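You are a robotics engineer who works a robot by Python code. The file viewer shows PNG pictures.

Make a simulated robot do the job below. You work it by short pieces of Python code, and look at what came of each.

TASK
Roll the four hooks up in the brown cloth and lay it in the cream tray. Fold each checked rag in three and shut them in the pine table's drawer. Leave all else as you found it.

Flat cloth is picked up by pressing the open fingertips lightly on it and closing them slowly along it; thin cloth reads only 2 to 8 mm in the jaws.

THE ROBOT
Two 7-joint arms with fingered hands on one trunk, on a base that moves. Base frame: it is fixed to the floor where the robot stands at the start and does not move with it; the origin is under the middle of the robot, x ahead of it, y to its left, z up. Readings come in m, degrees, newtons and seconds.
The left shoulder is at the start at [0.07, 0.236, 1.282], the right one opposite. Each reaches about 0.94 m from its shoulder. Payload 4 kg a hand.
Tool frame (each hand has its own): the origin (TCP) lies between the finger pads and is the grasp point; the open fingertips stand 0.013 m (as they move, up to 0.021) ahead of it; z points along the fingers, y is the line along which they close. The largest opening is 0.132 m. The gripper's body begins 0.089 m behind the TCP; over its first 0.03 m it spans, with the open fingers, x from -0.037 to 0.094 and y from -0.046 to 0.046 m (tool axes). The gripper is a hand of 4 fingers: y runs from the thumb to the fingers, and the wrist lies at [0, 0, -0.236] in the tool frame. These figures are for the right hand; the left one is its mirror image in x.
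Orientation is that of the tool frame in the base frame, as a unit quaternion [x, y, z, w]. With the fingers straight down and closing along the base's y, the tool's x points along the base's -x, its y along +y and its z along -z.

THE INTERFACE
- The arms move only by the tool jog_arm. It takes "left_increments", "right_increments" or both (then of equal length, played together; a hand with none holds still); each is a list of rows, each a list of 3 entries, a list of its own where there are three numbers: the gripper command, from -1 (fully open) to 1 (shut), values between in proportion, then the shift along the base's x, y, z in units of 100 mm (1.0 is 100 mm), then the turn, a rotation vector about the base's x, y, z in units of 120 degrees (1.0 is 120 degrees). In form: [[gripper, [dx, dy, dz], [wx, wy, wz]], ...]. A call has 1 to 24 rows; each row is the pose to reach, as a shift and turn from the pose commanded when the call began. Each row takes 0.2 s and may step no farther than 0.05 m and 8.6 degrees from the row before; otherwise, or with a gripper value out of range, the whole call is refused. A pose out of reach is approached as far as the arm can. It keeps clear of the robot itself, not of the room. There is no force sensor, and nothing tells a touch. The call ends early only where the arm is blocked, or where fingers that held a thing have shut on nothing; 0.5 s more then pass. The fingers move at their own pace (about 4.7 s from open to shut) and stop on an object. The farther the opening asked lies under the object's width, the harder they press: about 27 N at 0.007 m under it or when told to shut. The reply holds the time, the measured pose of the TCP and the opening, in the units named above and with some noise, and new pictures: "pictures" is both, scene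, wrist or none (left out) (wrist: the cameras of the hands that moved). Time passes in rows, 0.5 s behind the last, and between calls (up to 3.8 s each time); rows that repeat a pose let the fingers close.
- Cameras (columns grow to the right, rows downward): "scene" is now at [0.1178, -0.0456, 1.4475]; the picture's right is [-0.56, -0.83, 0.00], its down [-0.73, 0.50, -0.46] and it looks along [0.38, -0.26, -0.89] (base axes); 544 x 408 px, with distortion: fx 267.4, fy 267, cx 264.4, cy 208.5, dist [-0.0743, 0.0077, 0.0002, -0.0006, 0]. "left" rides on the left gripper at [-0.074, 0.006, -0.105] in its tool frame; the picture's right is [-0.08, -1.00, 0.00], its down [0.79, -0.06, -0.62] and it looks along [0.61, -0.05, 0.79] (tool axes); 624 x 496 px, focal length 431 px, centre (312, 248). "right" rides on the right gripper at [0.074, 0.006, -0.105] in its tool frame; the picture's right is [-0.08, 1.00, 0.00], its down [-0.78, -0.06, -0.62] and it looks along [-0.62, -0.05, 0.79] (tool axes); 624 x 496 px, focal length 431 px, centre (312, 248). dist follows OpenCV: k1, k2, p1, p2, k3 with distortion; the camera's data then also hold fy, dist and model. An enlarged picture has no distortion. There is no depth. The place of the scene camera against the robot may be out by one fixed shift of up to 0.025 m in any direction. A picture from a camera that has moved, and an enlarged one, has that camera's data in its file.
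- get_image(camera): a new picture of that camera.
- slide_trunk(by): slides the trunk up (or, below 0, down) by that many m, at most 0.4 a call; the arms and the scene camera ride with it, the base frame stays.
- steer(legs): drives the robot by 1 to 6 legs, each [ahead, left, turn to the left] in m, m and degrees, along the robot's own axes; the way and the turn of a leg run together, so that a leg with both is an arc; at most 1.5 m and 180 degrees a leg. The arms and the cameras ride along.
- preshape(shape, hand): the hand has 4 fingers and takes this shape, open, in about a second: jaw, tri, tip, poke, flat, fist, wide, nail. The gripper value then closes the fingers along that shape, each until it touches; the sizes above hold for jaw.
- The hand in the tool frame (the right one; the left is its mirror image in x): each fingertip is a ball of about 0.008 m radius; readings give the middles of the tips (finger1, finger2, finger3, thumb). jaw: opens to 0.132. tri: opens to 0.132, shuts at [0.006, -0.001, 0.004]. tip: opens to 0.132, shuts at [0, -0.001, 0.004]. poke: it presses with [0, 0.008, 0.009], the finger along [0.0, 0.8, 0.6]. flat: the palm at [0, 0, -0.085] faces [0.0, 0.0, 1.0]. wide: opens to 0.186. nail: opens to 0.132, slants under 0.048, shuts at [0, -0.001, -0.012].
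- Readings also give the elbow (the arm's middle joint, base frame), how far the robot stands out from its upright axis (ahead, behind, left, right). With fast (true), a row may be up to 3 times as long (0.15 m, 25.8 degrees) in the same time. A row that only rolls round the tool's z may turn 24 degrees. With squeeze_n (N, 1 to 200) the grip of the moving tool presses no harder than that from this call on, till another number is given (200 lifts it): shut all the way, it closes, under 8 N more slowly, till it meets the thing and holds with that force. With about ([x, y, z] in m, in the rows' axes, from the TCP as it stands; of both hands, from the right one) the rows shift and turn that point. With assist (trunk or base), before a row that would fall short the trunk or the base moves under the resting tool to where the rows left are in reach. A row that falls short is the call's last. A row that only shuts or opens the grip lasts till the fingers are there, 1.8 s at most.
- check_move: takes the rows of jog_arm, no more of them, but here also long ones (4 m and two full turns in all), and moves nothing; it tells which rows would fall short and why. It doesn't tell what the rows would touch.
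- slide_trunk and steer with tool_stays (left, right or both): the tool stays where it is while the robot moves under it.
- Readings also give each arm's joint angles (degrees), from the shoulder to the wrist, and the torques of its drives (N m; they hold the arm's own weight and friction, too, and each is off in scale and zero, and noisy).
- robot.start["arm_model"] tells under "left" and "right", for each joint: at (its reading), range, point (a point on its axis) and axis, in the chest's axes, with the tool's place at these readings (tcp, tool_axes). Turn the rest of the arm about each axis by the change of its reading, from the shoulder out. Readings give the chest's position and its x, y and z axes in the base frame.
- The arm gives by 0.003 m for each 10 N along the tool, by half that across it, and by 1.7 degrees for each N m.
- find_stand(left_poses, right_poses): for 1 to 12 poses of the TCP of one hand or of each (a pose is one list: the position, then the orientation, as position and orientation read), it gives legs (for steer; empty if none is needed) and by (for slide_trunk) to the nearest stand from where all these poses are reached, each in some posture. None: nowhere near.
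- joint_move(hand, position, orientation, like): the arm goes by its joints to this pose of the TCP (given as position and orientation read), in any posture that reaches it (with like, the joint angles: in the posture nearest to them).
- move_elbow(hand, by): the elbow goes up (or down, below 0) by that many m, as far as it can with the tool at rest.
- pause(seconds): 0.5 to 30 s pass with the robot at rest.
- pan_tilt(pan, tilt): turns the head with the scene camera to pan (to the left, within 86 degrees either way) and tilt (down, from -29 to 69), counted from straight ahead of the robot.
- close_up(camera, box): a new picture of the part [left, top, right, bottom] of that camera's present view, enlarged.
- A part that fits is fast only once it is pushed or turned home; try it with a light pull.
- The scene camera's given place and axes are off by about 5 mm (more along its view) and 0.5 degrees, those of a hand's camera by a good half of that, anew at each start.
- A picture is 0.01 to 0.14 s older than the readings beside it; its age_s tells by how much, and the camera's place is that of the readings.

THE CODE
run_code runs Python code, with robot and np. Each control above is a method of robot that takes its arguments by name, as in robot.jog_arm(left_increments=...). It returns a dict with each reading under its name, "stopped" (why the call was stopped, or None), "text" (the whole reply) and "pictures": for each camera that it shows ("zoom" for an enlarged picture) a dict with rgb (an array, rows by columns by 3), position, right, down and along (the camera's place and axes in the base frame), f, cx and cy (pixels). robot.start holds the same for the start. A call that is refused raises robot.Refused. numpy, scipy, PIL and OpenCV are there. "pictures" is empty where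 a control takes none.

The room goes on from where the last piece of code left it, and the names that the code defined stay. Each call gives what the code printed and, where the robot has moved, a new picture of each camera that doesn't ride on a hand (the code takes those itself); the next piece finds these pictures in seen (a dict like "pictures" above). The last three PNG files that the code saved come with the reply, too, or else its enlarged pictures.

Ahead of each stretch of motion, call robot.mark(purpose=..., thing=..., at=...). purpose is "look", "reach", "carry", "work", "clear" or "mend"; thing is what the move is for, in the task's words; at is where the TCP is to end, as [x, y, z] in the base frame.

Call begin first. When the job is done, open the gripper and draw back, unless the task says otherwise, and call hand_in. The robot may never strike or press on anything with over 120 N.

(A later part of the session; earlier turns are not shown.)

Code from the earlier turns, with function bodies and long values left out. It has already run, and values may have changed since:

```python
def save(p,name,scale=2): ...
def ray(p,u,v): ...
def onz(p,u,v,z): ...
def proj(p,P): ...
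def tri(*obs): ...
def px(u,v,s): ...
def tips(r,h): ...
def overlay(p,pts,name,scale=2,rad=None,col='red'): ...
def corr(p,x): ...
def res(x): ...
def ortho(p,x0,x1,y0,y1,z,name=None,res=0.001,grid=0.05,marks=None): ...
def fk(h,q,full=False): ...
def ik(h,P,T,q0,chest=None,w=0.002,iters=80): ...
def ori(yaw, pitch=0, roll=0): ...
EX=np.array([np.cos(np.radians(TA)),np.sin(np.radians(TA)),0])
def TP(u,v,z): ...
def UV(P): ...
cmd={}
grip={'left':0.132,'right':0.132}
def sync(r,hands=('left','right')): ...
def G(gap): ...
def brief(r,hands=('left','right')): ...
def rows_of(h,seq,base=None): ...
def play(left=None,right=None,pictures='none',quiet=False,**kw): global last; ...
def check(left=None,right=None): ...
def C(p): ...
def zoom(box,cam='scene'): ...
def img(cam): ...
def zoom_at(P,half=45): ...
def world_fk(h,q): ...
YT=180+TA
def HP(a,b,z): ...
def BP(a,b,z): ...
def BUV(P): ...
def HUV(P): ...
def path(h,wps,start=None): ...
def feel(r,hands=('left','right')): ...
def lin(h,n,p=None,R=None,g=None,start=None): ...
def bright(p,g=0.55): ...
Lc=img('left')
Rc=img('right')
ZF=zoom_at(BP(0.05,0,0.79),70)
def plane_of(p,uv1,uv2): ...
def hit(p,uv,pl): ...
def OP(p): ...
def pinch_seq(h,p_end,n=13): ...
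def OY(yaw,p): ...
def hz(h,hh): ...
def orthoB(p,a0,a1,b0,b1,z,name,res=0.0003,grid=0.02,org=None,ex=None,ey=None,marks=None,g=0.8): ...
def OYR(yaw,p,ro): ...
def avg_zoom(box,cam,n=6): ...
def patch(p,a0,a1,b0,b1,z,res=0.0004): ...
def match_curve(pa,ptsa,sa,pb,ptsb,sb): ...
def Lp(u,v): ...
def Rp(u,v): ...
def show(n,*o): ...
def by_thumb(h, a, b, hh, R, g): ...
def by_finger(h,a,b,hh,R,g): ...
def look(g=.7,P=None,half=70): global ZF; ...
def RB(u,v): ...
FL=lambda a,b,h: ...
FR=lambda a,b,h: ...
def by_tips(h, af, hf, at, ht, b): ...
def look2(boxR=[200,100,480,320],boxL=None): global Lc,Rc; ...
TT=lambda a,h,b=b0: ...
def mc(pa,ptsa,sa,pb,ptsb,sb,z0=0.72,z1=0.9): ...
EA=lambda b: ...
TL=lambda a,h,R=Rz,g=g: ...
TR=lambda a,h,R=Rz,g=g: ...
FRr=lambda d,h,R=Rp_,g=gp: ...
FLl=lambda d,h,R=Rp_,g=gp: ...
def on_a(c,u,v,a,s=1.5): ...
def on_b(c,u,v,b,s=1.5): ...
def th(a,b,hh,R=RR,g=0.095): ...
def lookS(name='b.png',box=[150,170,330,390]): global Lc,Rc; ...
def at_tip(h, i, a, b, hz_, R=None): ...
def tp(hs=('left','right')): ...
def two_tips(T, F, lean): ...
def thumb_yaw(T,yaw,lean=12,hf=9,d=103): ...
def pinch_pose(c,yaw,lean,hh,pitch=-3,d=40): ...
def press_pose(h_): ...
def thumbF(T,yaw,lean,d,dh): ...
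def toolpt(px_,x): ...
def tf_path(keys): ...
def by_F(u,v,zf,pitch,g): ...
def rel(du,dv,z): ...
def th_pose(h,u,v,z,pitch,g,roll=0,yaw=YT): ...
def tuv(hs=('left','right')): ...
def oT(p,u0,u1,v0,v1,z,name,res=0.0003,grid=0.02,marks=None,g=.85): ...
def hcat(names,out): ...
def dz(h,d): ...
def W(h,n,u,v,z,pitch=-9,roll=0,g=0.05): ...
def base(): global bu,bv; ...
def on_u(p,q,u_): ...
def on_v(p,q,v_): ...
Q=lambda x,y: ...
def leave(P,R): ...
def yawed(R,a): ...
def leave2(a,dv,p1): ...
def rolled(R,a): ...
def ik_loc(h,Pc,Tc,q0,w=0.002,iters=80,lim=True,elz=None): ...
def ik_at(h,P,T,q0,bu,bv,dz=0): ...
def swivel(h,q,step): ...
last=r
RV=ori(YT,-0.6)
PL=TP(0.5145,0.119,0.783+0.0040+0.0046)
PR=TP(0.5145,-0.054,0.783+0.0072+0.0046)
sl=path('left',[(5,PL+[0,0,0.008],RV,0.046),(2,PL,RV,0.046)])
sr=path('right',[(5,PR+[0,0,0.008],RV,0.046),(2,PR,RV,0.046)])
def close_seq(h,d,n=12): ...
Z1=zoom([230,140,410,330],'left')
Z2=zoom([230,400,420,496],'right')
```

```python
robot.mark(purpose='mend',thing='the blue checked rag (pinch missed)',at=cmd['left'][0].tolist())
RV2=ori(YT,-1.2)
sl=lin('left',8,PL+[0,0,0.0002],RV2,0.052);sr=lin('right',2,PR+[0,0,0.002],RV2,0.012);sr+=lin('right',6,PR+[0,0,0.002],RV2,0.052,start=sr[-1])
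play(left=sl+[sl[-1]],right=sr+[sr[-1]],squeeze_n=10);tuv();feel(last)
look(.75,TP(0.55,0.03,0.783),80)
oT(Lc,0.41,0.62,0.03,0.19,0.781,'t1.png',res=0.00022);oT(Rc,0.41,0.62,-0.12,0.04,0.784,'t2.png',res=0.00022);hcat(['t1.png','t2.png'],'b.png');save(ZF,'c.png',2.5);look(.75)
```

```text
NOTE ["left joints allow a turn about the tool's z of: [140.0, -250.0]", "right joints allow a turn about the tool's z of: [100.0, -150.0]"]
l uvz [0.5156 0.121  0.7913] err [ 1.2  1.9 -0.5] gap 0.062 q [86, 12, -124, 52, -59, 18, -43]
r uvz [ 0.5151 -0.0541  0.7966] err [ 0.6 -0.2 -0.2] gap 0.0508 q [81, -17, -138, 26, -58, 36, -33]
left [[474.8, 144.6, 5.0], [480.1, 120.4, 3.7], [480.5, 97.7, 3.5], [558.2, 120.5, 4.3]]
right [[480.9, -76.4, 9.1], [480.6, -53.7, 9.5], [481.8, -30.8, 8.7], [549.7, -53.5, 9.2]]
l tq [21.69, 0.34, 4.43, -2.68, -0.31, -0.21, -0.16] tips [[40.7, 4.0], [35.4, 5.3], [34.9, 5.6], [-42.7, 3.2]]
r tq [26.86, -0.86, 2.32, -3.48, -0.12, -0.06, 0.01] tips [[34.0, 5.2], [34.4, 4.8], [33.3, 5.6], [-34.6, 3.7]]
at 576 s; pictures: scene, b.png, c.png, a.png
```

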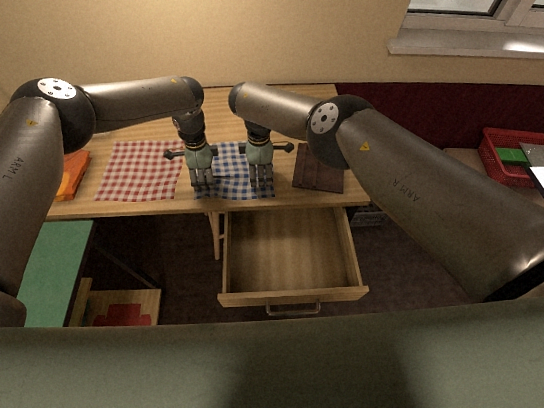

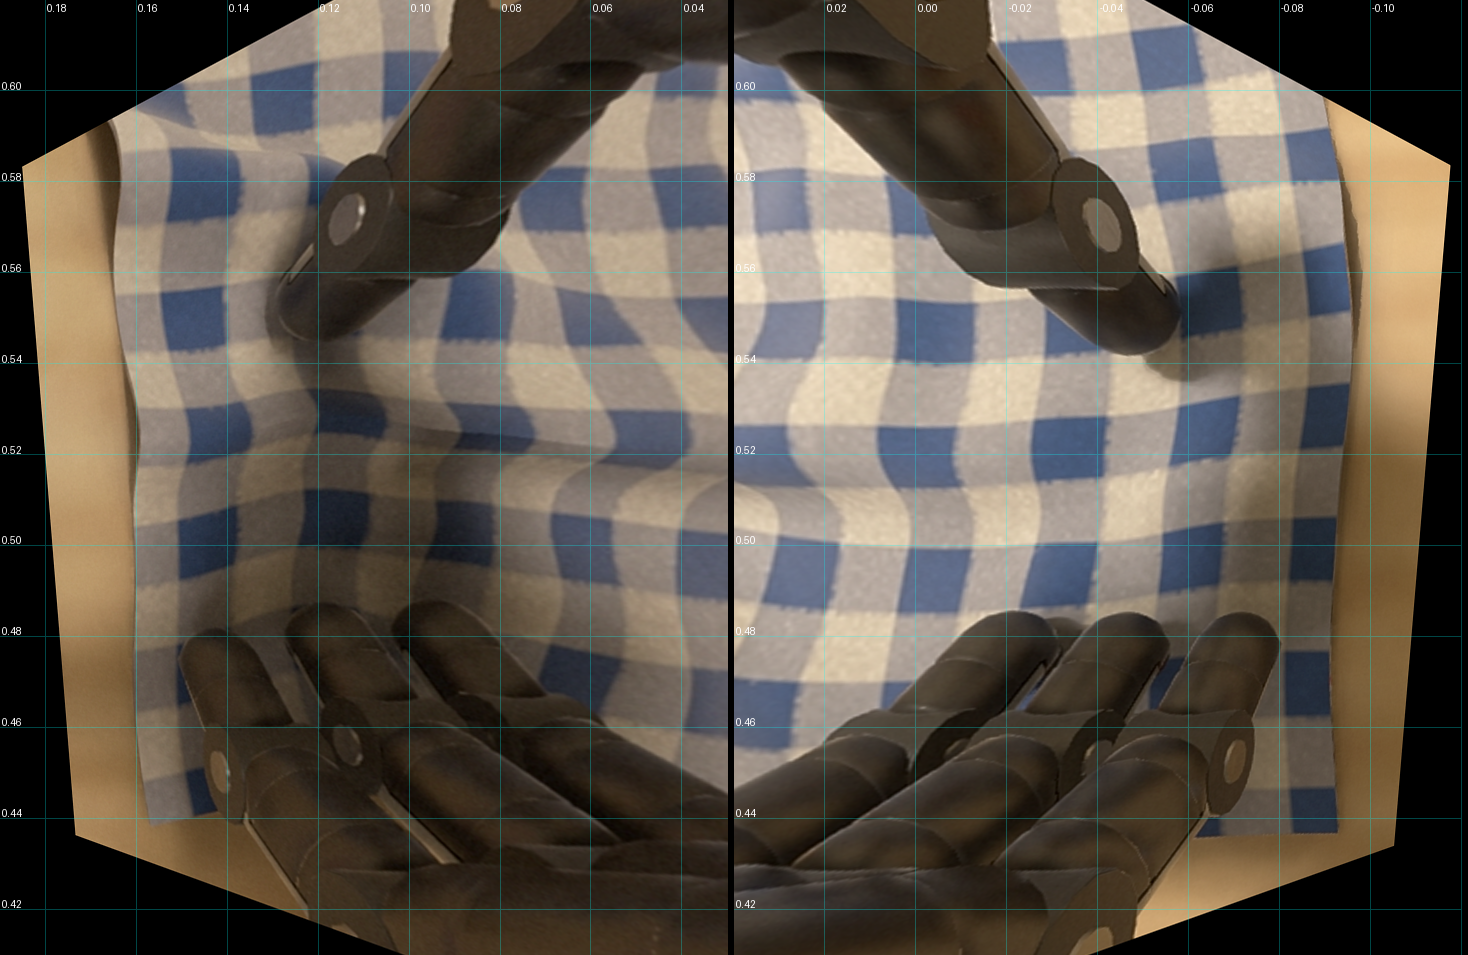

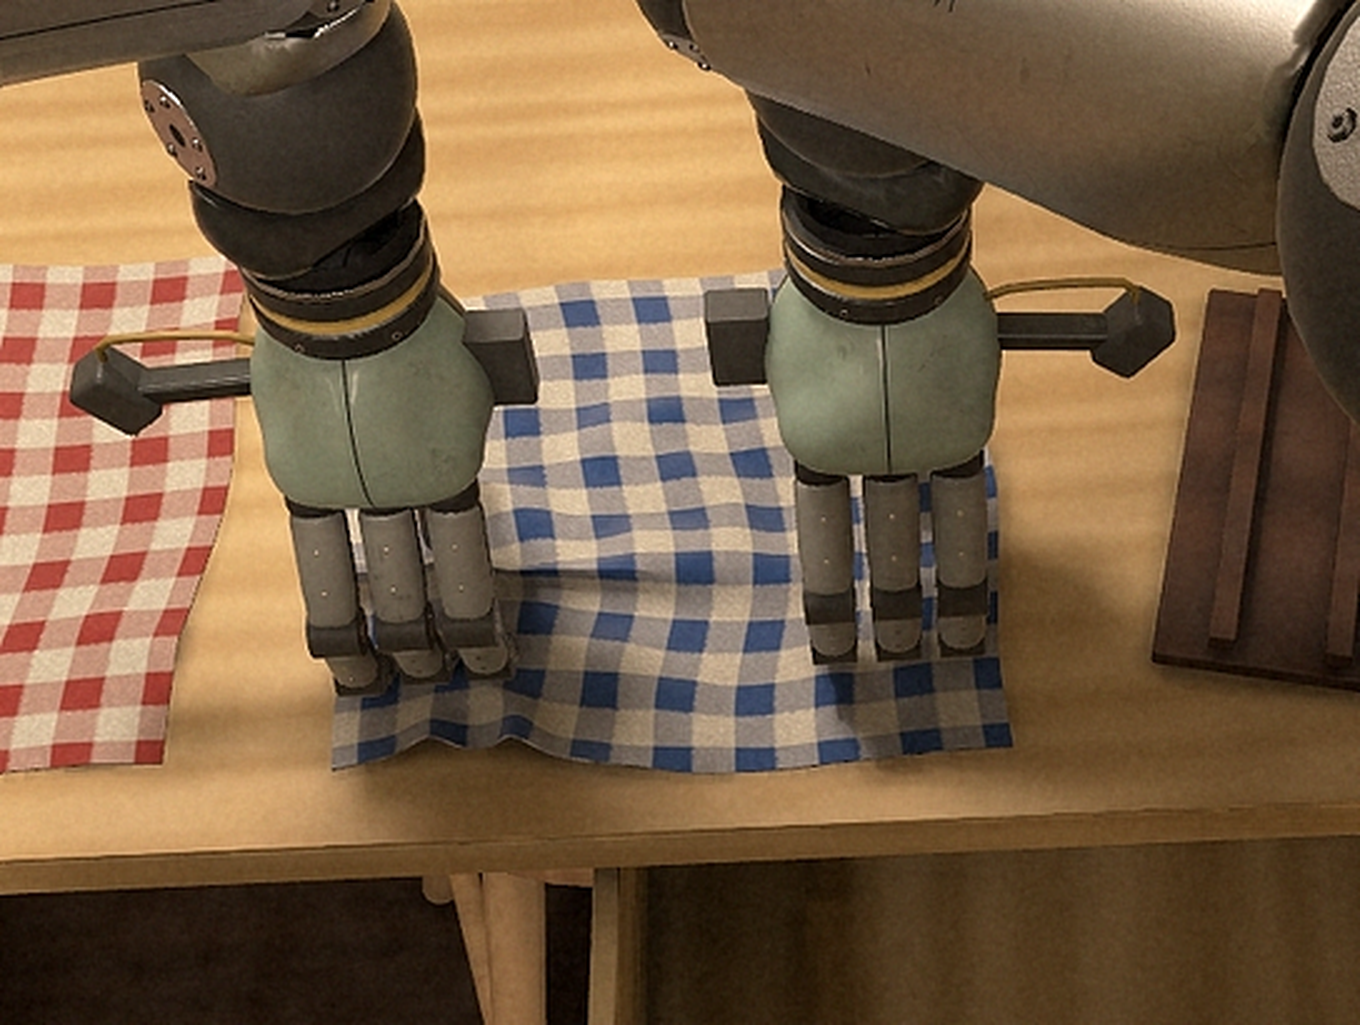

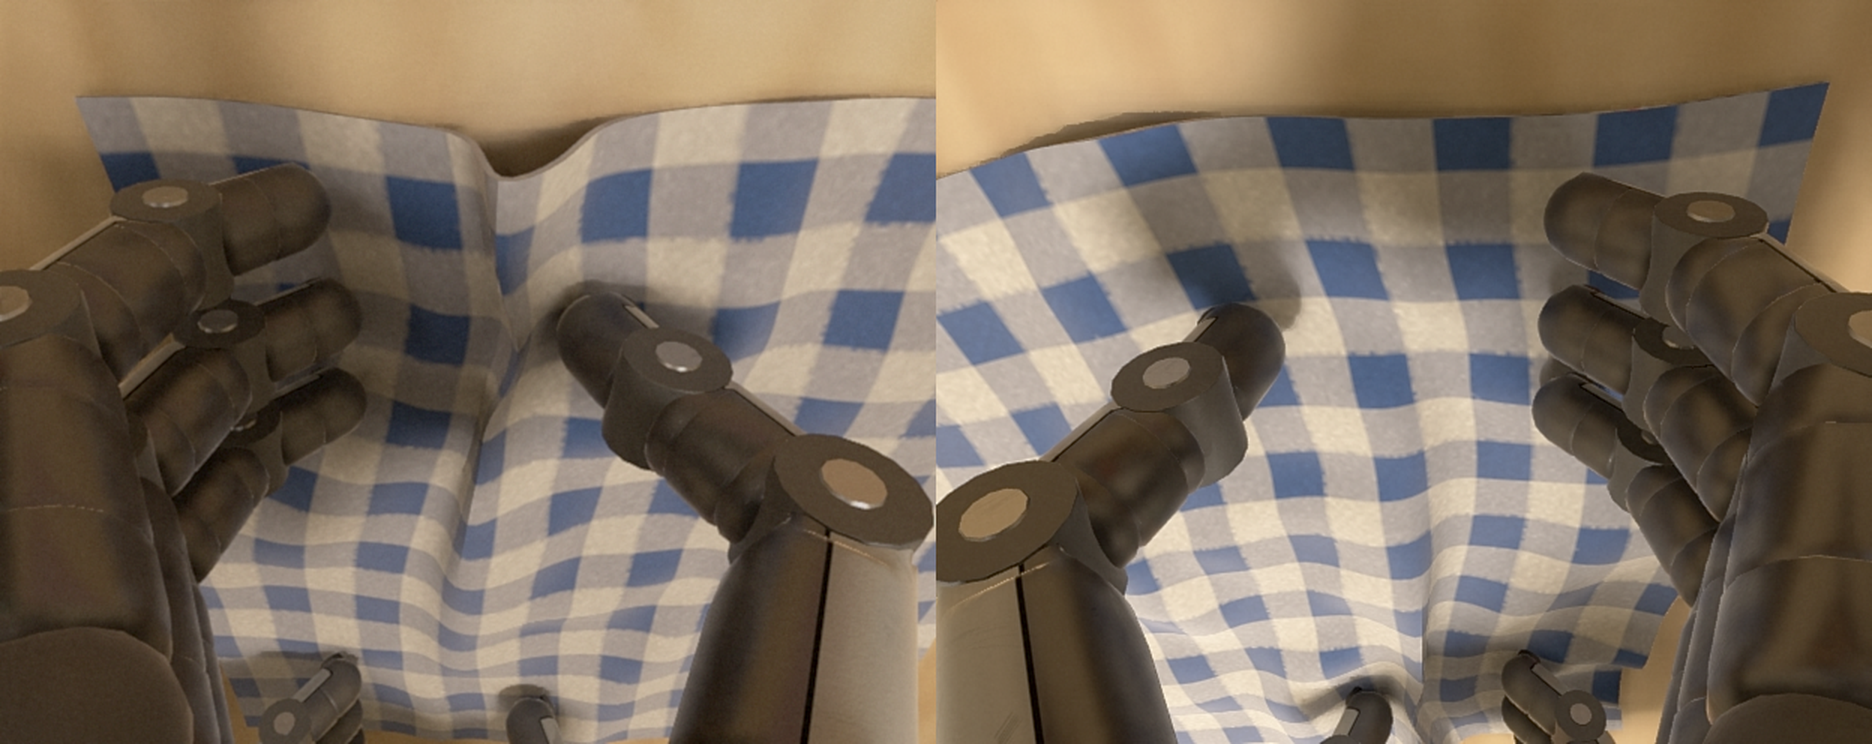

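```python
r=robot.get_image(camera='left');print([k for k in r.keys()]);print(r['text'][:600])
look(.75)
```

```text
['stopped', 'text', 'taken', 'pictures']
taken
at 576 s; pictures: a.png
```

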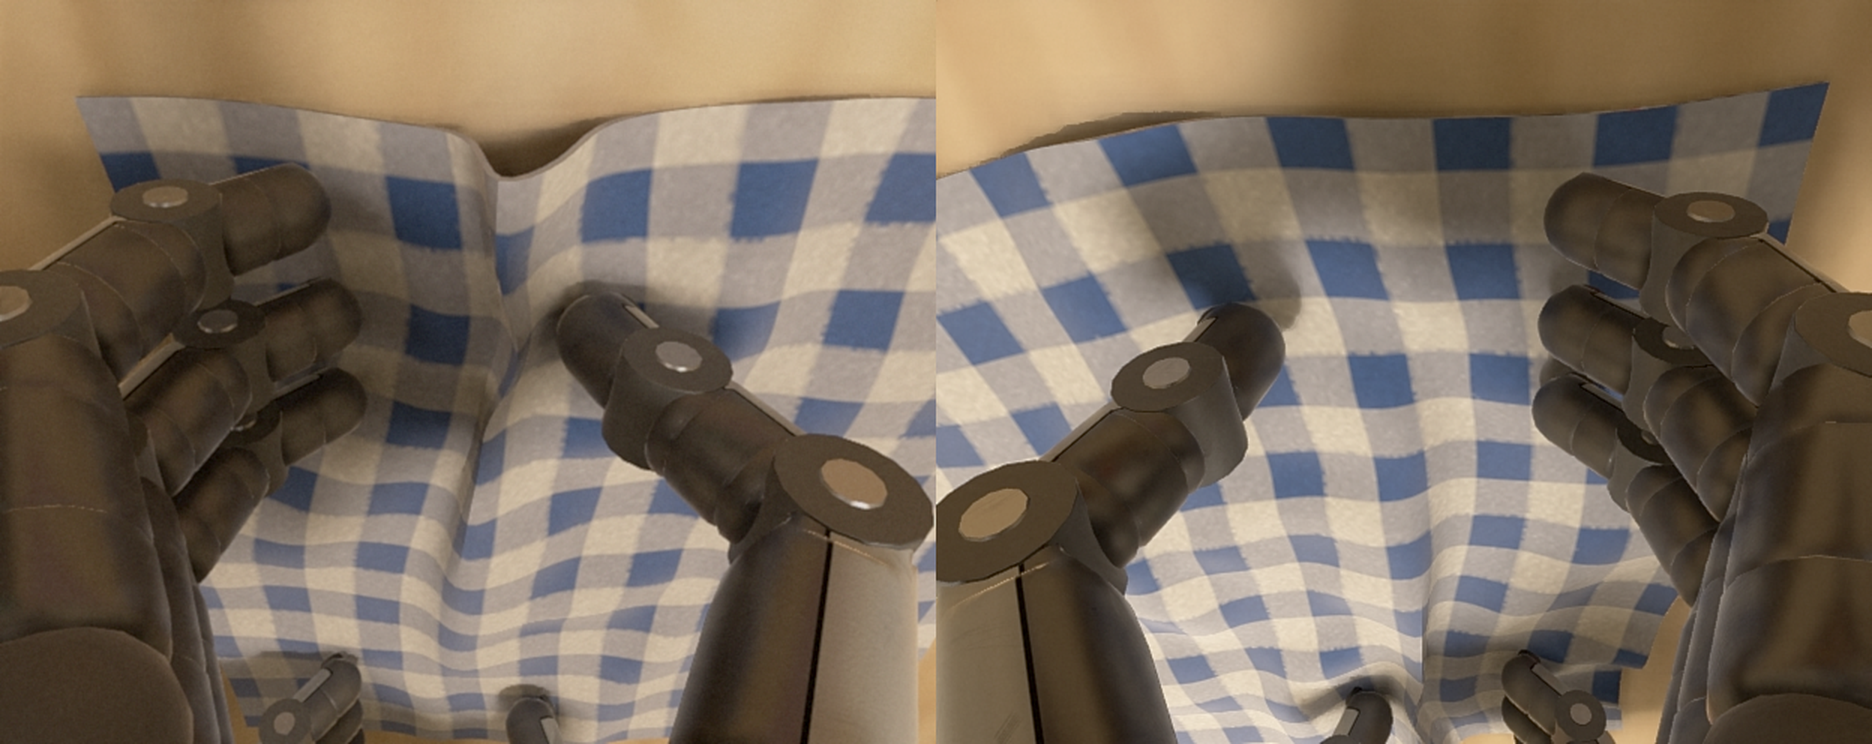

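```python
def pinch_down(h,ztouch,g0=None,n=13,press=0.002,follow=0.003,shift=None):
    P=cmd[h][0].copy();P[2]=ztouch-press;g0=grip[h] if g0 is None else g0
    s=lin(h,2,P,ori(YT,-1.3),g0)
    P2=P-[0,0,follow]+(0 if shift is None else shift)
    s+=lin(h,n,P2,ori(YT,-4.5),0.0,start=s[-1]);return s+[s[-1]]
robot.mark(purpose='reach',thing='the blue checked rag, a third in from its near edge',at=cmd['left'][0].tolist())
sl=pinch_down('left',0.7916,0.048);sr=pinch_down('right',0.7950,0.052)
check(left=sl,right=sr)
play(left=sl,right=sr,squeeze_n=10);tuv();feel(last)
look(.75,TP(0.55,0.03,0.783),80)
```

```text
right hand would fall short: row 10, 11, 12, 13, 14, 15, 16 (row 10: joint 3 at its end (1 is at the shoulder); short by 0.003 m and 1.0 degrees; another posture of the arm reaches the last pose; with assist the robot looks for a place from which the rows are in reach)
left fingertips at the last pose, as now bent (base frame): [[0.494, 0.095, 0.785], [0.497, 0.072, 0.785], [0.495, 0.049, 0.785], [0.553, 0.067, 0.782]]
right fingertips at the last pose, as now bent (base frame): [[0.47, -0.123, 0.788], [0.473, -0.101, 0.788], [0.475, -0.078, 0.788], [0.541, -0.107, 0.783]]
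NOTE ['right hand out of reach, approached as far as the arm can: row 10 (row 10: joint 3 at its end (1 is at the shoulder); short by 0.003 m and 1.0 degrees)', "left joints allow a turn about the tool's z of: [140.0, -250.0]", "right joints allow a turn about the tool's z of: [200.0, -140.0]"]
l uvz [0.5158 0.1203 0.7898] err [1.4 1.2 3.2] gap 0.016 q [85, 8, -126, 46, -61, 23, -46]
r uvz [ 0.5115 -0.0545  0.7925] err [-3.1 -0.2  2.5] gap 0.016 q [81, -18, -146, 26, -52, 43, -28]
left [[501.6, 143.5, 4.2], [502.4, 120.5, 3.9], [502.2, 97.8, 4.1], [525.9, 120.8, 5.7]]
right [[497.2, -77.2, 6.2], [497.1, -54.6, 6.3], [496.7, -32.0, 5.8], [524.3, -54.5, 7.0]]
l tq [20.94, 1.15, 3.96, -2.14, 0.1, -0.59, -0.09] tips [[14.0, 3.5], [13.2, 3.7], [13.4, 3.4], [-10.1, 0.5]]
r tq [25.81, -0.95, 1.81, -4.12, -0.05, 0.08, 0.0] tips [[14.0, 3.9], [14.2, 4.0], [14.6, 4.6], [-13.0, 1.8]]
at 579 s; pictures: scene, a.png, c.png
```

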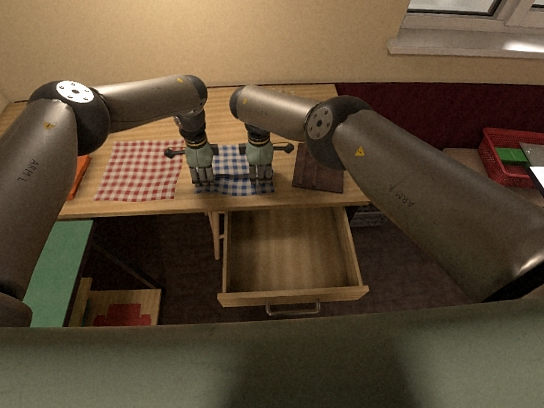

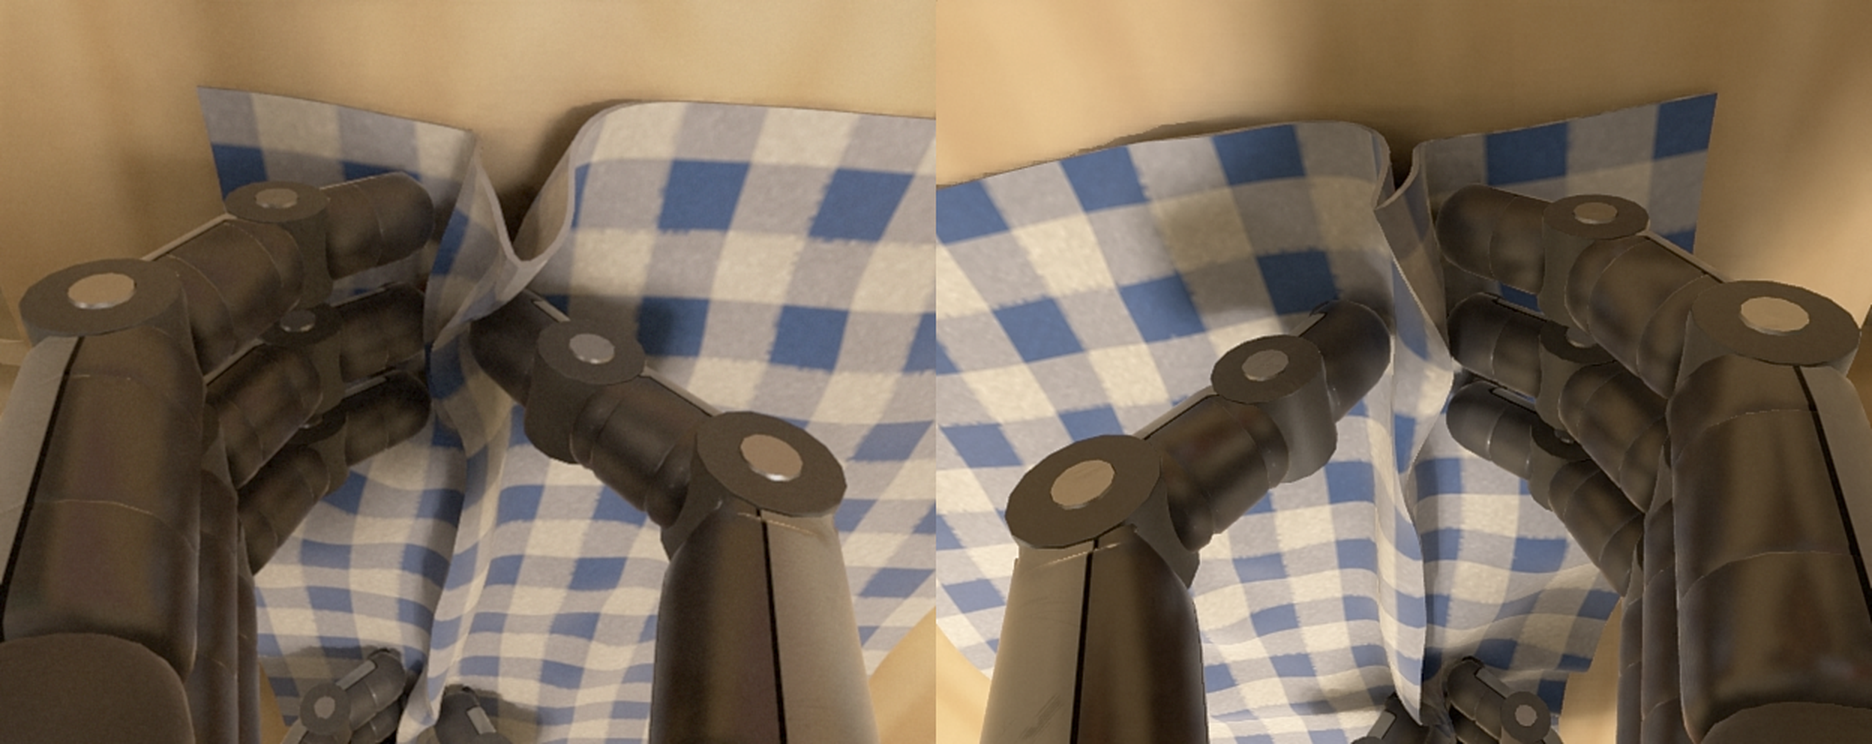

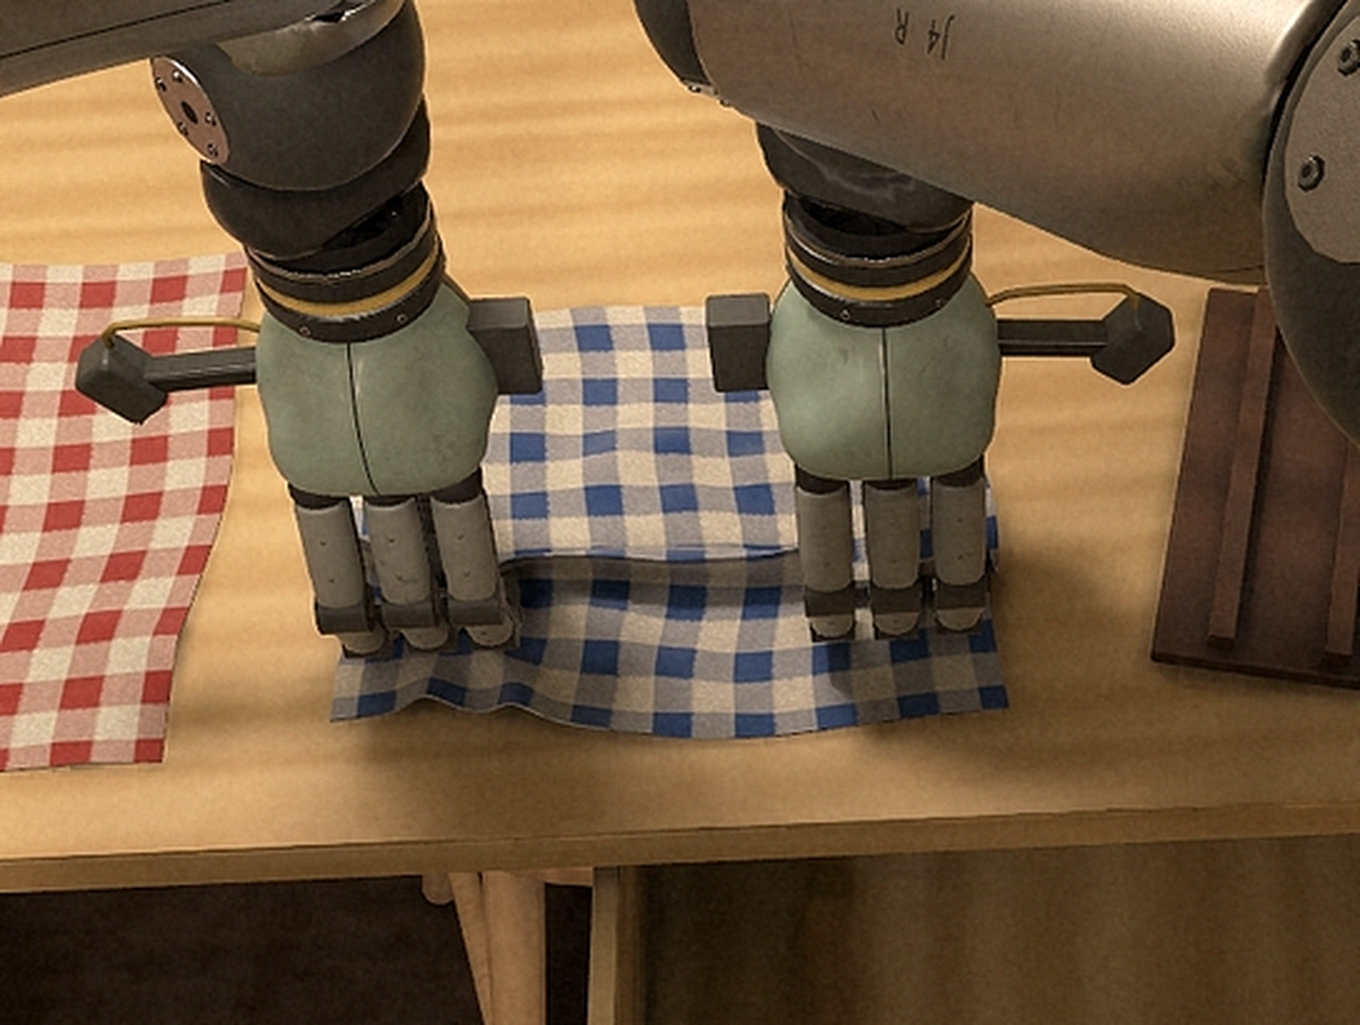

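```python
cmd['left']=(sl[9][0].copy(),sl[9][1].copy());grip['left']=sl[9][2]
cmd['right']=(sr[9][0]-0.003*EX,ori(YT,-2.4));grip['right']=sr[9][2]
def ok(left=None,right=None):
    args={};seqs={h:list(s) for h,s in(('left',left),('right',right)) if s}
    n=max(len(s) for s in seqs.values());idx=np.unique(np.linspace(0,n-1,min(n,24)).round().astype(int))
    for h,s in seqs.items():
        s+=[s[-1]]*(n-len(s));args[h+'_increments']=rows_of(h,[s[i] for i in idx])
    t=robot.check_move(**args)['text']
    if not t.startswith('every row'): print(t[:600]);return False
    return True
sl=lin('left',4,None,None,0.0);sr=lin('right',4,cmd['right'][0]-0.002*EX-[0,0,0.0006],ori(YT,-2),0.0)
sl+=[sl[-1]]*2;sr+=[sr[-1]]*2
if ok(sl,sr):
    play(left=sl,right=sr,squeeze_n=10);tuv();feel(last)
look(.75)
```

```text
NOTE ["left joints allow a turn about the tool's z of: [140.0, -250.0]", "right joints allow a turn about the tool's z of: [100.0, -150.0]"]
l uvz [0.5166 0.1203 0.7906] err [2.2 1.1 2.8] gap 0.0073 q [85, 8, -126, 46, -61, 23, -46]
r uvz [ 0.5092 -0.054   0.7925] err [-0.3  0.1  1.9] gap 0.0075 q [82, -17, -143, 29, -54, 39, -28]
left [[508.2, 143.2, 4.3], [505.0, 120.0, 4.3], [509.3, 97.5, 3.6], [523.4, 120.7, 5.7]]
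right [[501.6, -77.1, 6.8], [496.9, -54.0, 5.8], [501.5, -31.2, 7.2], [517.0, -54.3, 8.5]]
l tq [20.1, 0.63, 3.53, -2.18, -0.02, -0.34, -0.12] tips [[8.2, 3.8], [11.4, 4.0], [7.1, 4.4], [-6.9, 1.5]]
r tq [25.86, -1.41, 2.09, -3.81, -0.15, 0.09, -0.02] tips [[7.4, 3.0], [12.1, 4.3], [7.6, 2.7], [-7.8, 0.6]]
at 581 s; pictures: scene, a.png
```

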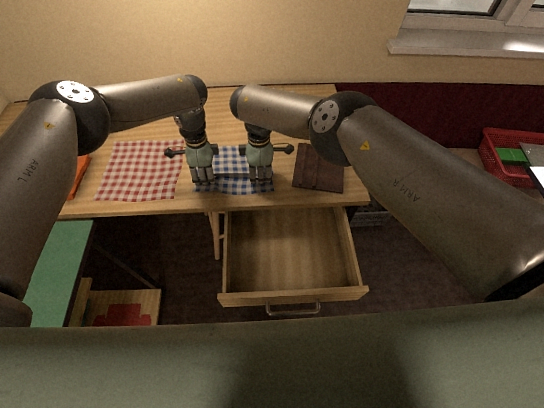

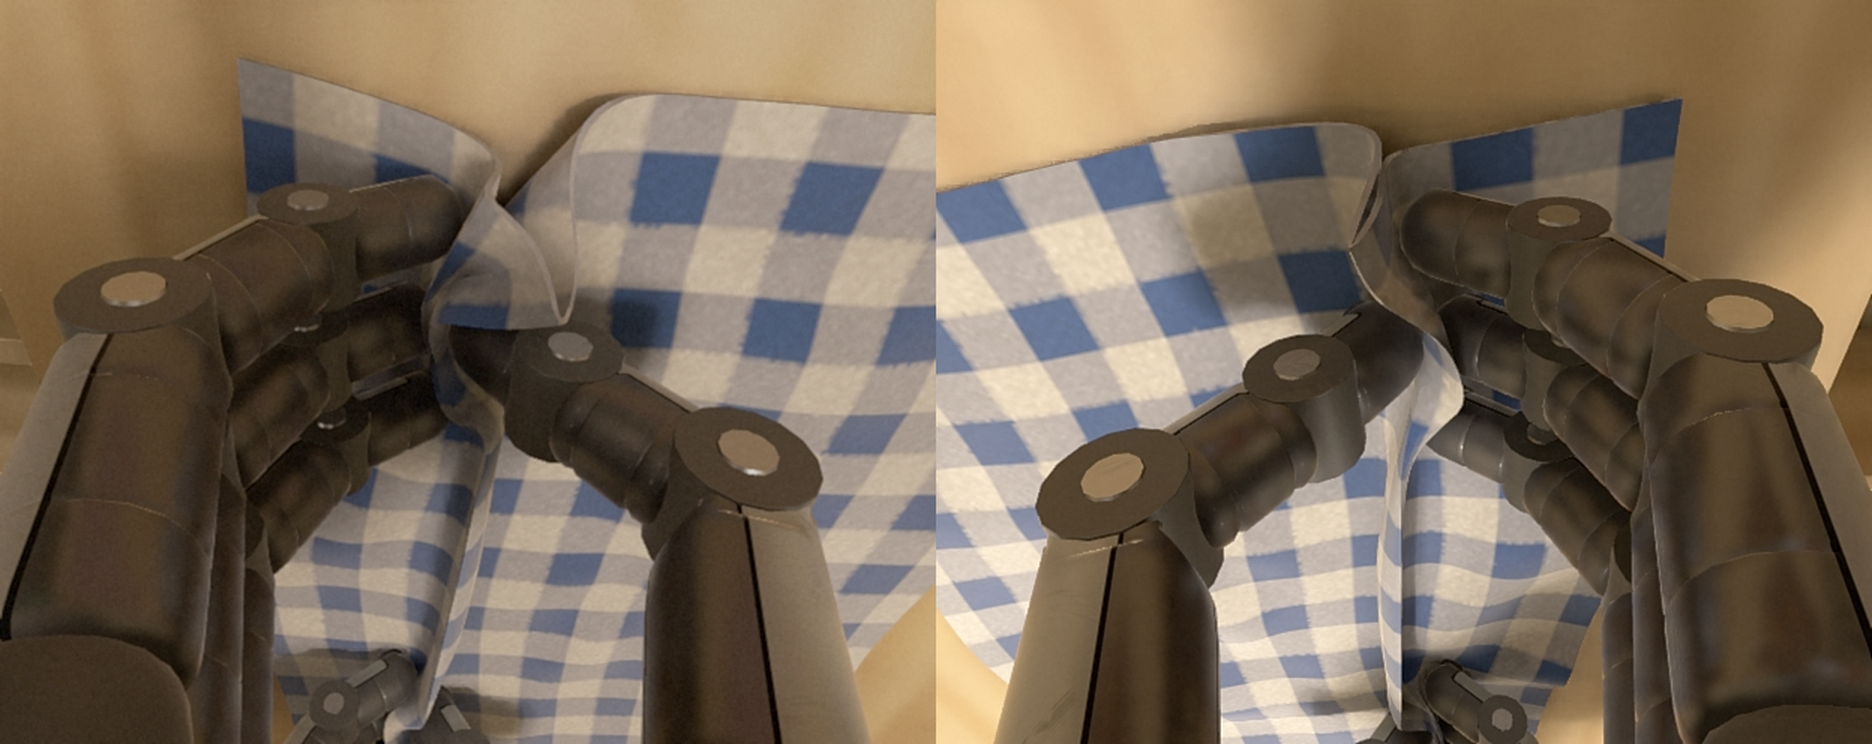

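```python
HS={'left':+1,'right':-1};ZO={'left':-0.0015,'right':0.0015}
def pair(keys,half=0.088,start=None):
    # keys: (n,u,vc,z,pitch,lean)
    out={}
    for h in('left','right'):
        out[h]=path(h,[(n,TP(u,vc+HS[h]*half,z+ZO[h]),ori(YT,p,HS[h]*ln),None) for n,u,vc,z,p,ln in keys],start=None if start is None else start[h][-1])
    return out
VC=-0.121
robot.mark(purpose='carry',thing='the blue checked rag',at=TP(0.25,VC+0.088,0.83).tolist())
A=pair([(4,0.512,0.033,0.835,0,0),(7,0.485,0.01,0.965,8,2),(8,0.335,-0.09,0.95,14,3),(7,0.25,VC,0.835,15,3)])
B=pair([(4,0.28,VC,0.80,15,3),(6,0.34,VC,0.733,15,3),(3,0.31,VC,0.724,16,3),(7,0.257,VC,0.662,22,3)],start=A)
if ok(A['left']+B['left'],A['right']+B['right']):
    play(left=A['left'],right=A['right'],squeeze_n=10);feel(last)
look(.7,TP(0.28,VC,0.73),100)
```

```text
NOTE ["left joints allow a turn about the tool's z of: [160.0, -190.0]", "right joints allow a turn about the tool's z of: [190.0, -170.0]"]
NOTE ["left joints allow a turn about the tool's z of: [200.0, -150.0]", "right joints allow a turn about the tool's z of: [170.0, -180.0]"]
l uvz [ 0.2505 -0.0331  0.8332] err [ 0.5 -0.2 -0.3] gap 0.0018 q [92, 1, -121, 117, -70, -25, 25]
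r uvz [ 0.2479 -0.2118  0.8378] err [-2.4 -2.6  1.3] gap 0.0003 q [93, 29, -126, 131, -65, -34, 8]
l tq [16.22, 2.27, 5.77, 1.92, -1.14, 0.0, -0.15] tips [[6.1, 4.3], [10.8, 6.4], [5.2, 2.7], [-6.8, 1.9]]
r tq [18.73, 1.39, 5.48, 0.7, -0.54, -0.06, -0.04] tips [[3.6, 2.2], [12.2, 6.7], [5.3, 3.7], [-5.9, 2.0]]
at 588 s; pictures: scene, a.png, c.png
```

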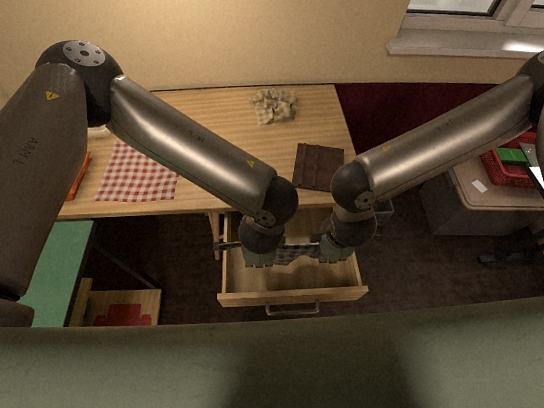

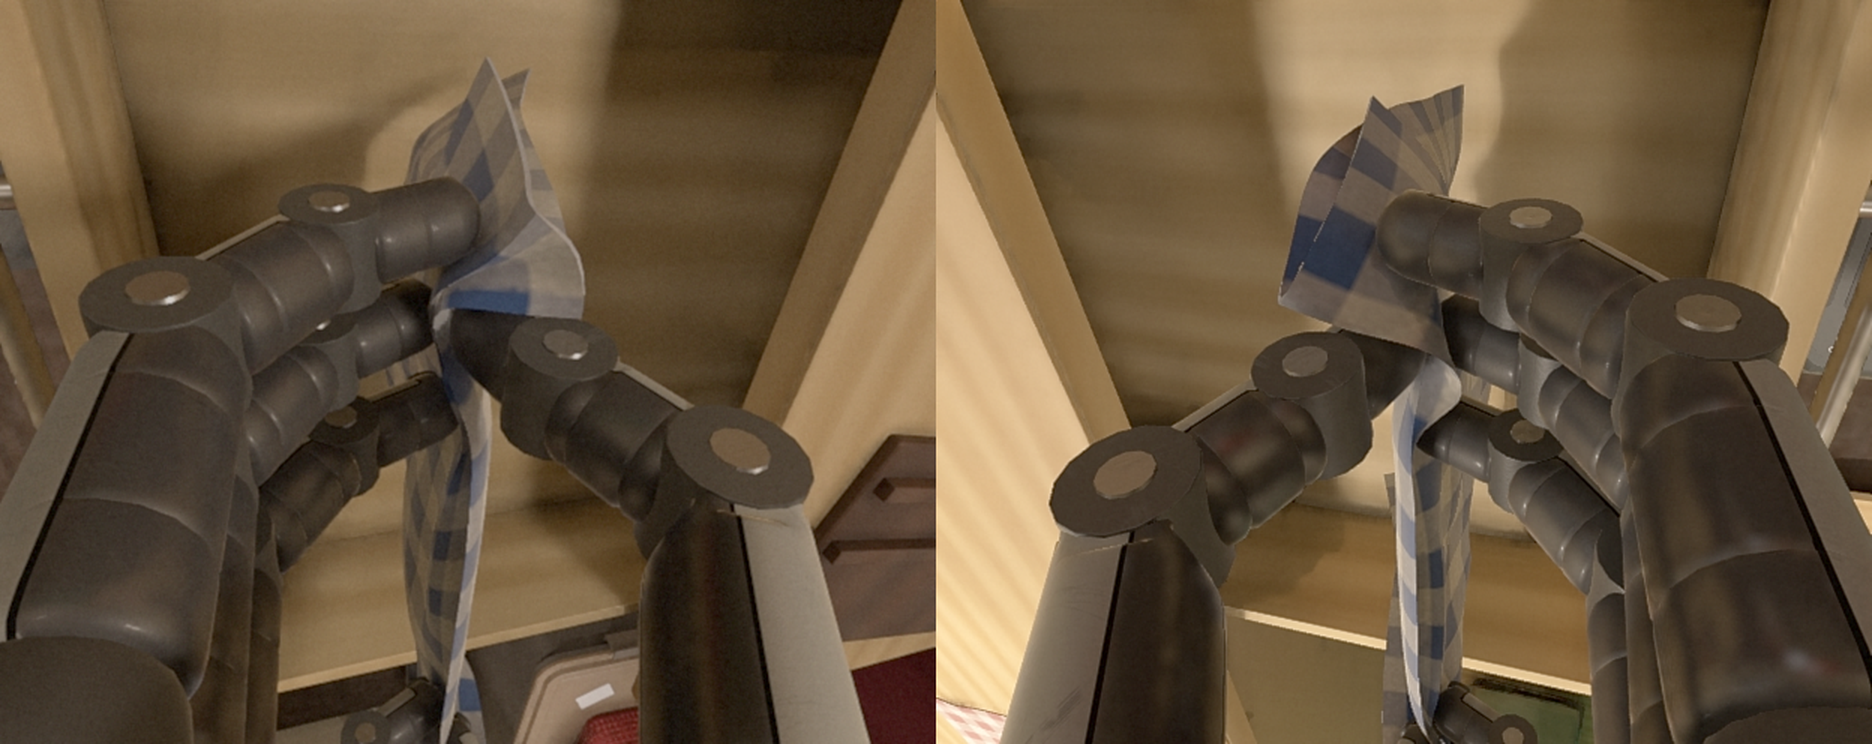

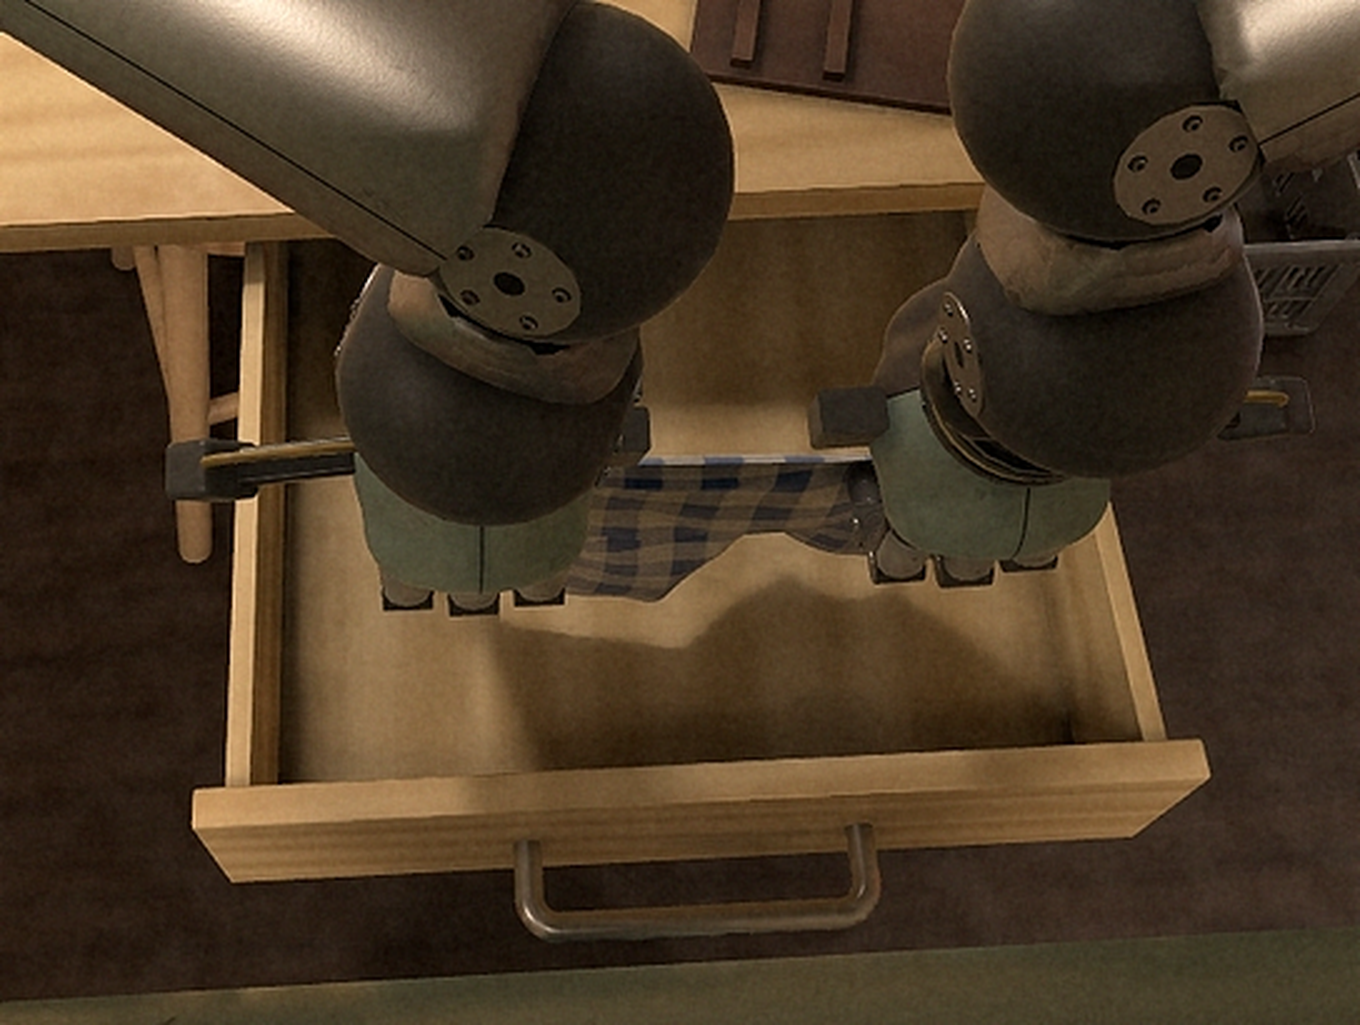

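```python
cmd['right']=(np.array(last['right_position'])-0.0005*EX+[0,0,0.0003],cmd['right'][1])
Lq=lambda x,y:(x/1.5,y/1.5);Rq=lambda x,y:((x-936)/1.5,y/1.5)
U=lambda P:np.round(UV(P)*1000).tolist()
print('table top edge L',U(onz(Lc,*Lq(935,135),0.781)),U(onz(Lc,*Lq(790,425),0.781)),' R',U(onz(Rc,*Rq(938,95),0.784)),U(onz(Rc,*Rq(1080,420),0.784)))
print('front wall top inner L',U(onz(Lc,*Lq(38,5),0.746)),U(onz(Lc,*Lq(95,260),0.746)),' R',U(onz(Rc,*Rq(1832,10),0.749)),U(onz(Rc,*Rq(1775,280),0.749)))
for z in (0.64,0.648,0.656):print('front wall foot',z,U(onz(Lc,*Lq(103,5),z)),U(onz(Lc,*Lq(160,250),z)),U(onz(Rc,*Rq(1772,5),z)),U(onz(Rc,*Rq(1712,275),z)))
print('right wall top, L cam',U(onz(Lc,*Lq(450,645),0.74)),'left wall top, R cam',U(onz(Rc,*Rq(1300,620),0.74)))
for nm,c,q in (('L flap',Lc,Lq(488,58)),('L bottom',Lc,Lq(528,69)),('R flap',Rc,Rq(1372,96)),('R bottom',Rc,Rq(1463,85))):
    print(nm,[U(onz(c,*q,z)) for z in (0.76,0.72,0.675)])
X,er=tri((Lc,*Lq(528,69)),(Rc,*Rq(1383,473)));print('left bottom corner',U(X),er)
for q in [(575,595),(660,600),(740,538),(785,533),(850,555)]:print(U(onz(ZF,*px(*q,2.5),0.672)))
```

```text
table top edge L [411.0, -8.0, 781.0] [407.0, -122.0, 781.0]  R [399.0, -247.0, 784.0] [403.0, -124.0, 784.0]
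front wall top inner L [168.0, 14.0, 746.0] [165.0, -51.0, 746.0]  R [163.0, -254.0, 749.0] [159.0, -183.0, 749.0]
front wall foot 0.64 [162.0, 2.0, 640.0] [163.0, -96.0, 640.0] [154.0, -242.0, 640.0] [153.0, -129.0, 640.0]
front wall foot 0.648 [164.0, 2.0, 648.0] [164.0, -93.0, 648.0] [156.0, -243.0, 648.0] [155.0, -133.0, 648.0]
front wall foot 0.656 [165.0, 3.0, 656.0] [166.0, -89.0, 656.0] [157.0, -244.0, 656.0] [157.0, -137.0, 656.0]
right wall top, L cam [284.0, -297.0, 740.0] left wall top, R cam [359.0, 65.0, 740.0]
L flap [[274.0, 7.0, 760.0], [287.0, 0.0, 720.0], [301.0, -7.0, 675.0]]
L bottom [[286.0, 4.0, 760.0], [301.0, -3.0, 720.0], [318.0, -11.0, 675.0]]
R flap [[275.0, -239.0, 760.0], [288.0, -230.0, 720.0], [303.0, -220.0, 675.0]]
R bottom [[250.0, -242.0, 760.0], [257.0, -233.0, 720.0], [265.0, -224.0, 675.0]]
left bottom corner [316.0, -10.0, 681.0] [0.0002, 0.0002]
[262.0, -79.0, 672.0]
[257.0, -118.0, 672.0]
[285.0, -159.0, 672.0]
[286.0, -180.0, 672.0]
[274.0, -209.0, 672.0]
at 588 s; pictures: none, as the robot has not moved
```

```python
robot.mark(purpose='work',thing='the blue checked rag (folding it in three into the drawer)',at=TP(0.26,VC+0.088,0.662).tolist())
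B=pair([(4,0.198,VC,0.832,12,3),(3,0.225,VC,0.808,12,3),(3,0.268,VC,0.785,14,3),(3,0.31,VC,0.76,17,3),(4,0.35,VC,0.735,20,3)],half=0.0895)
if ok(B['left'],B['right']):
    play(left=B['left'],right=B['right'],squeeze_n=10)
look(.7,TP(0.30,VC,0.70),80)
```

```text
NOTE ["left joints allow a turn about the tool's z of: [180.0, -360.0]", "right joints allow a turn about the tool's z of: [360.0, -160.0]"]
l uvz [ 0.3507 -0.0314  0.7338] err [0.7 0.  0.3] gap 0.0 q [81, 3, -128, 93, -56, -30, 0]
r uvz [ 0.3509 -0.2099  0.7365] err [0.9 0.5 0. ] gap 0.0003 q [79, 29, -124, 104, -49, -38, -20]
at 591 s; pictures: scene, a.png, c.png
```

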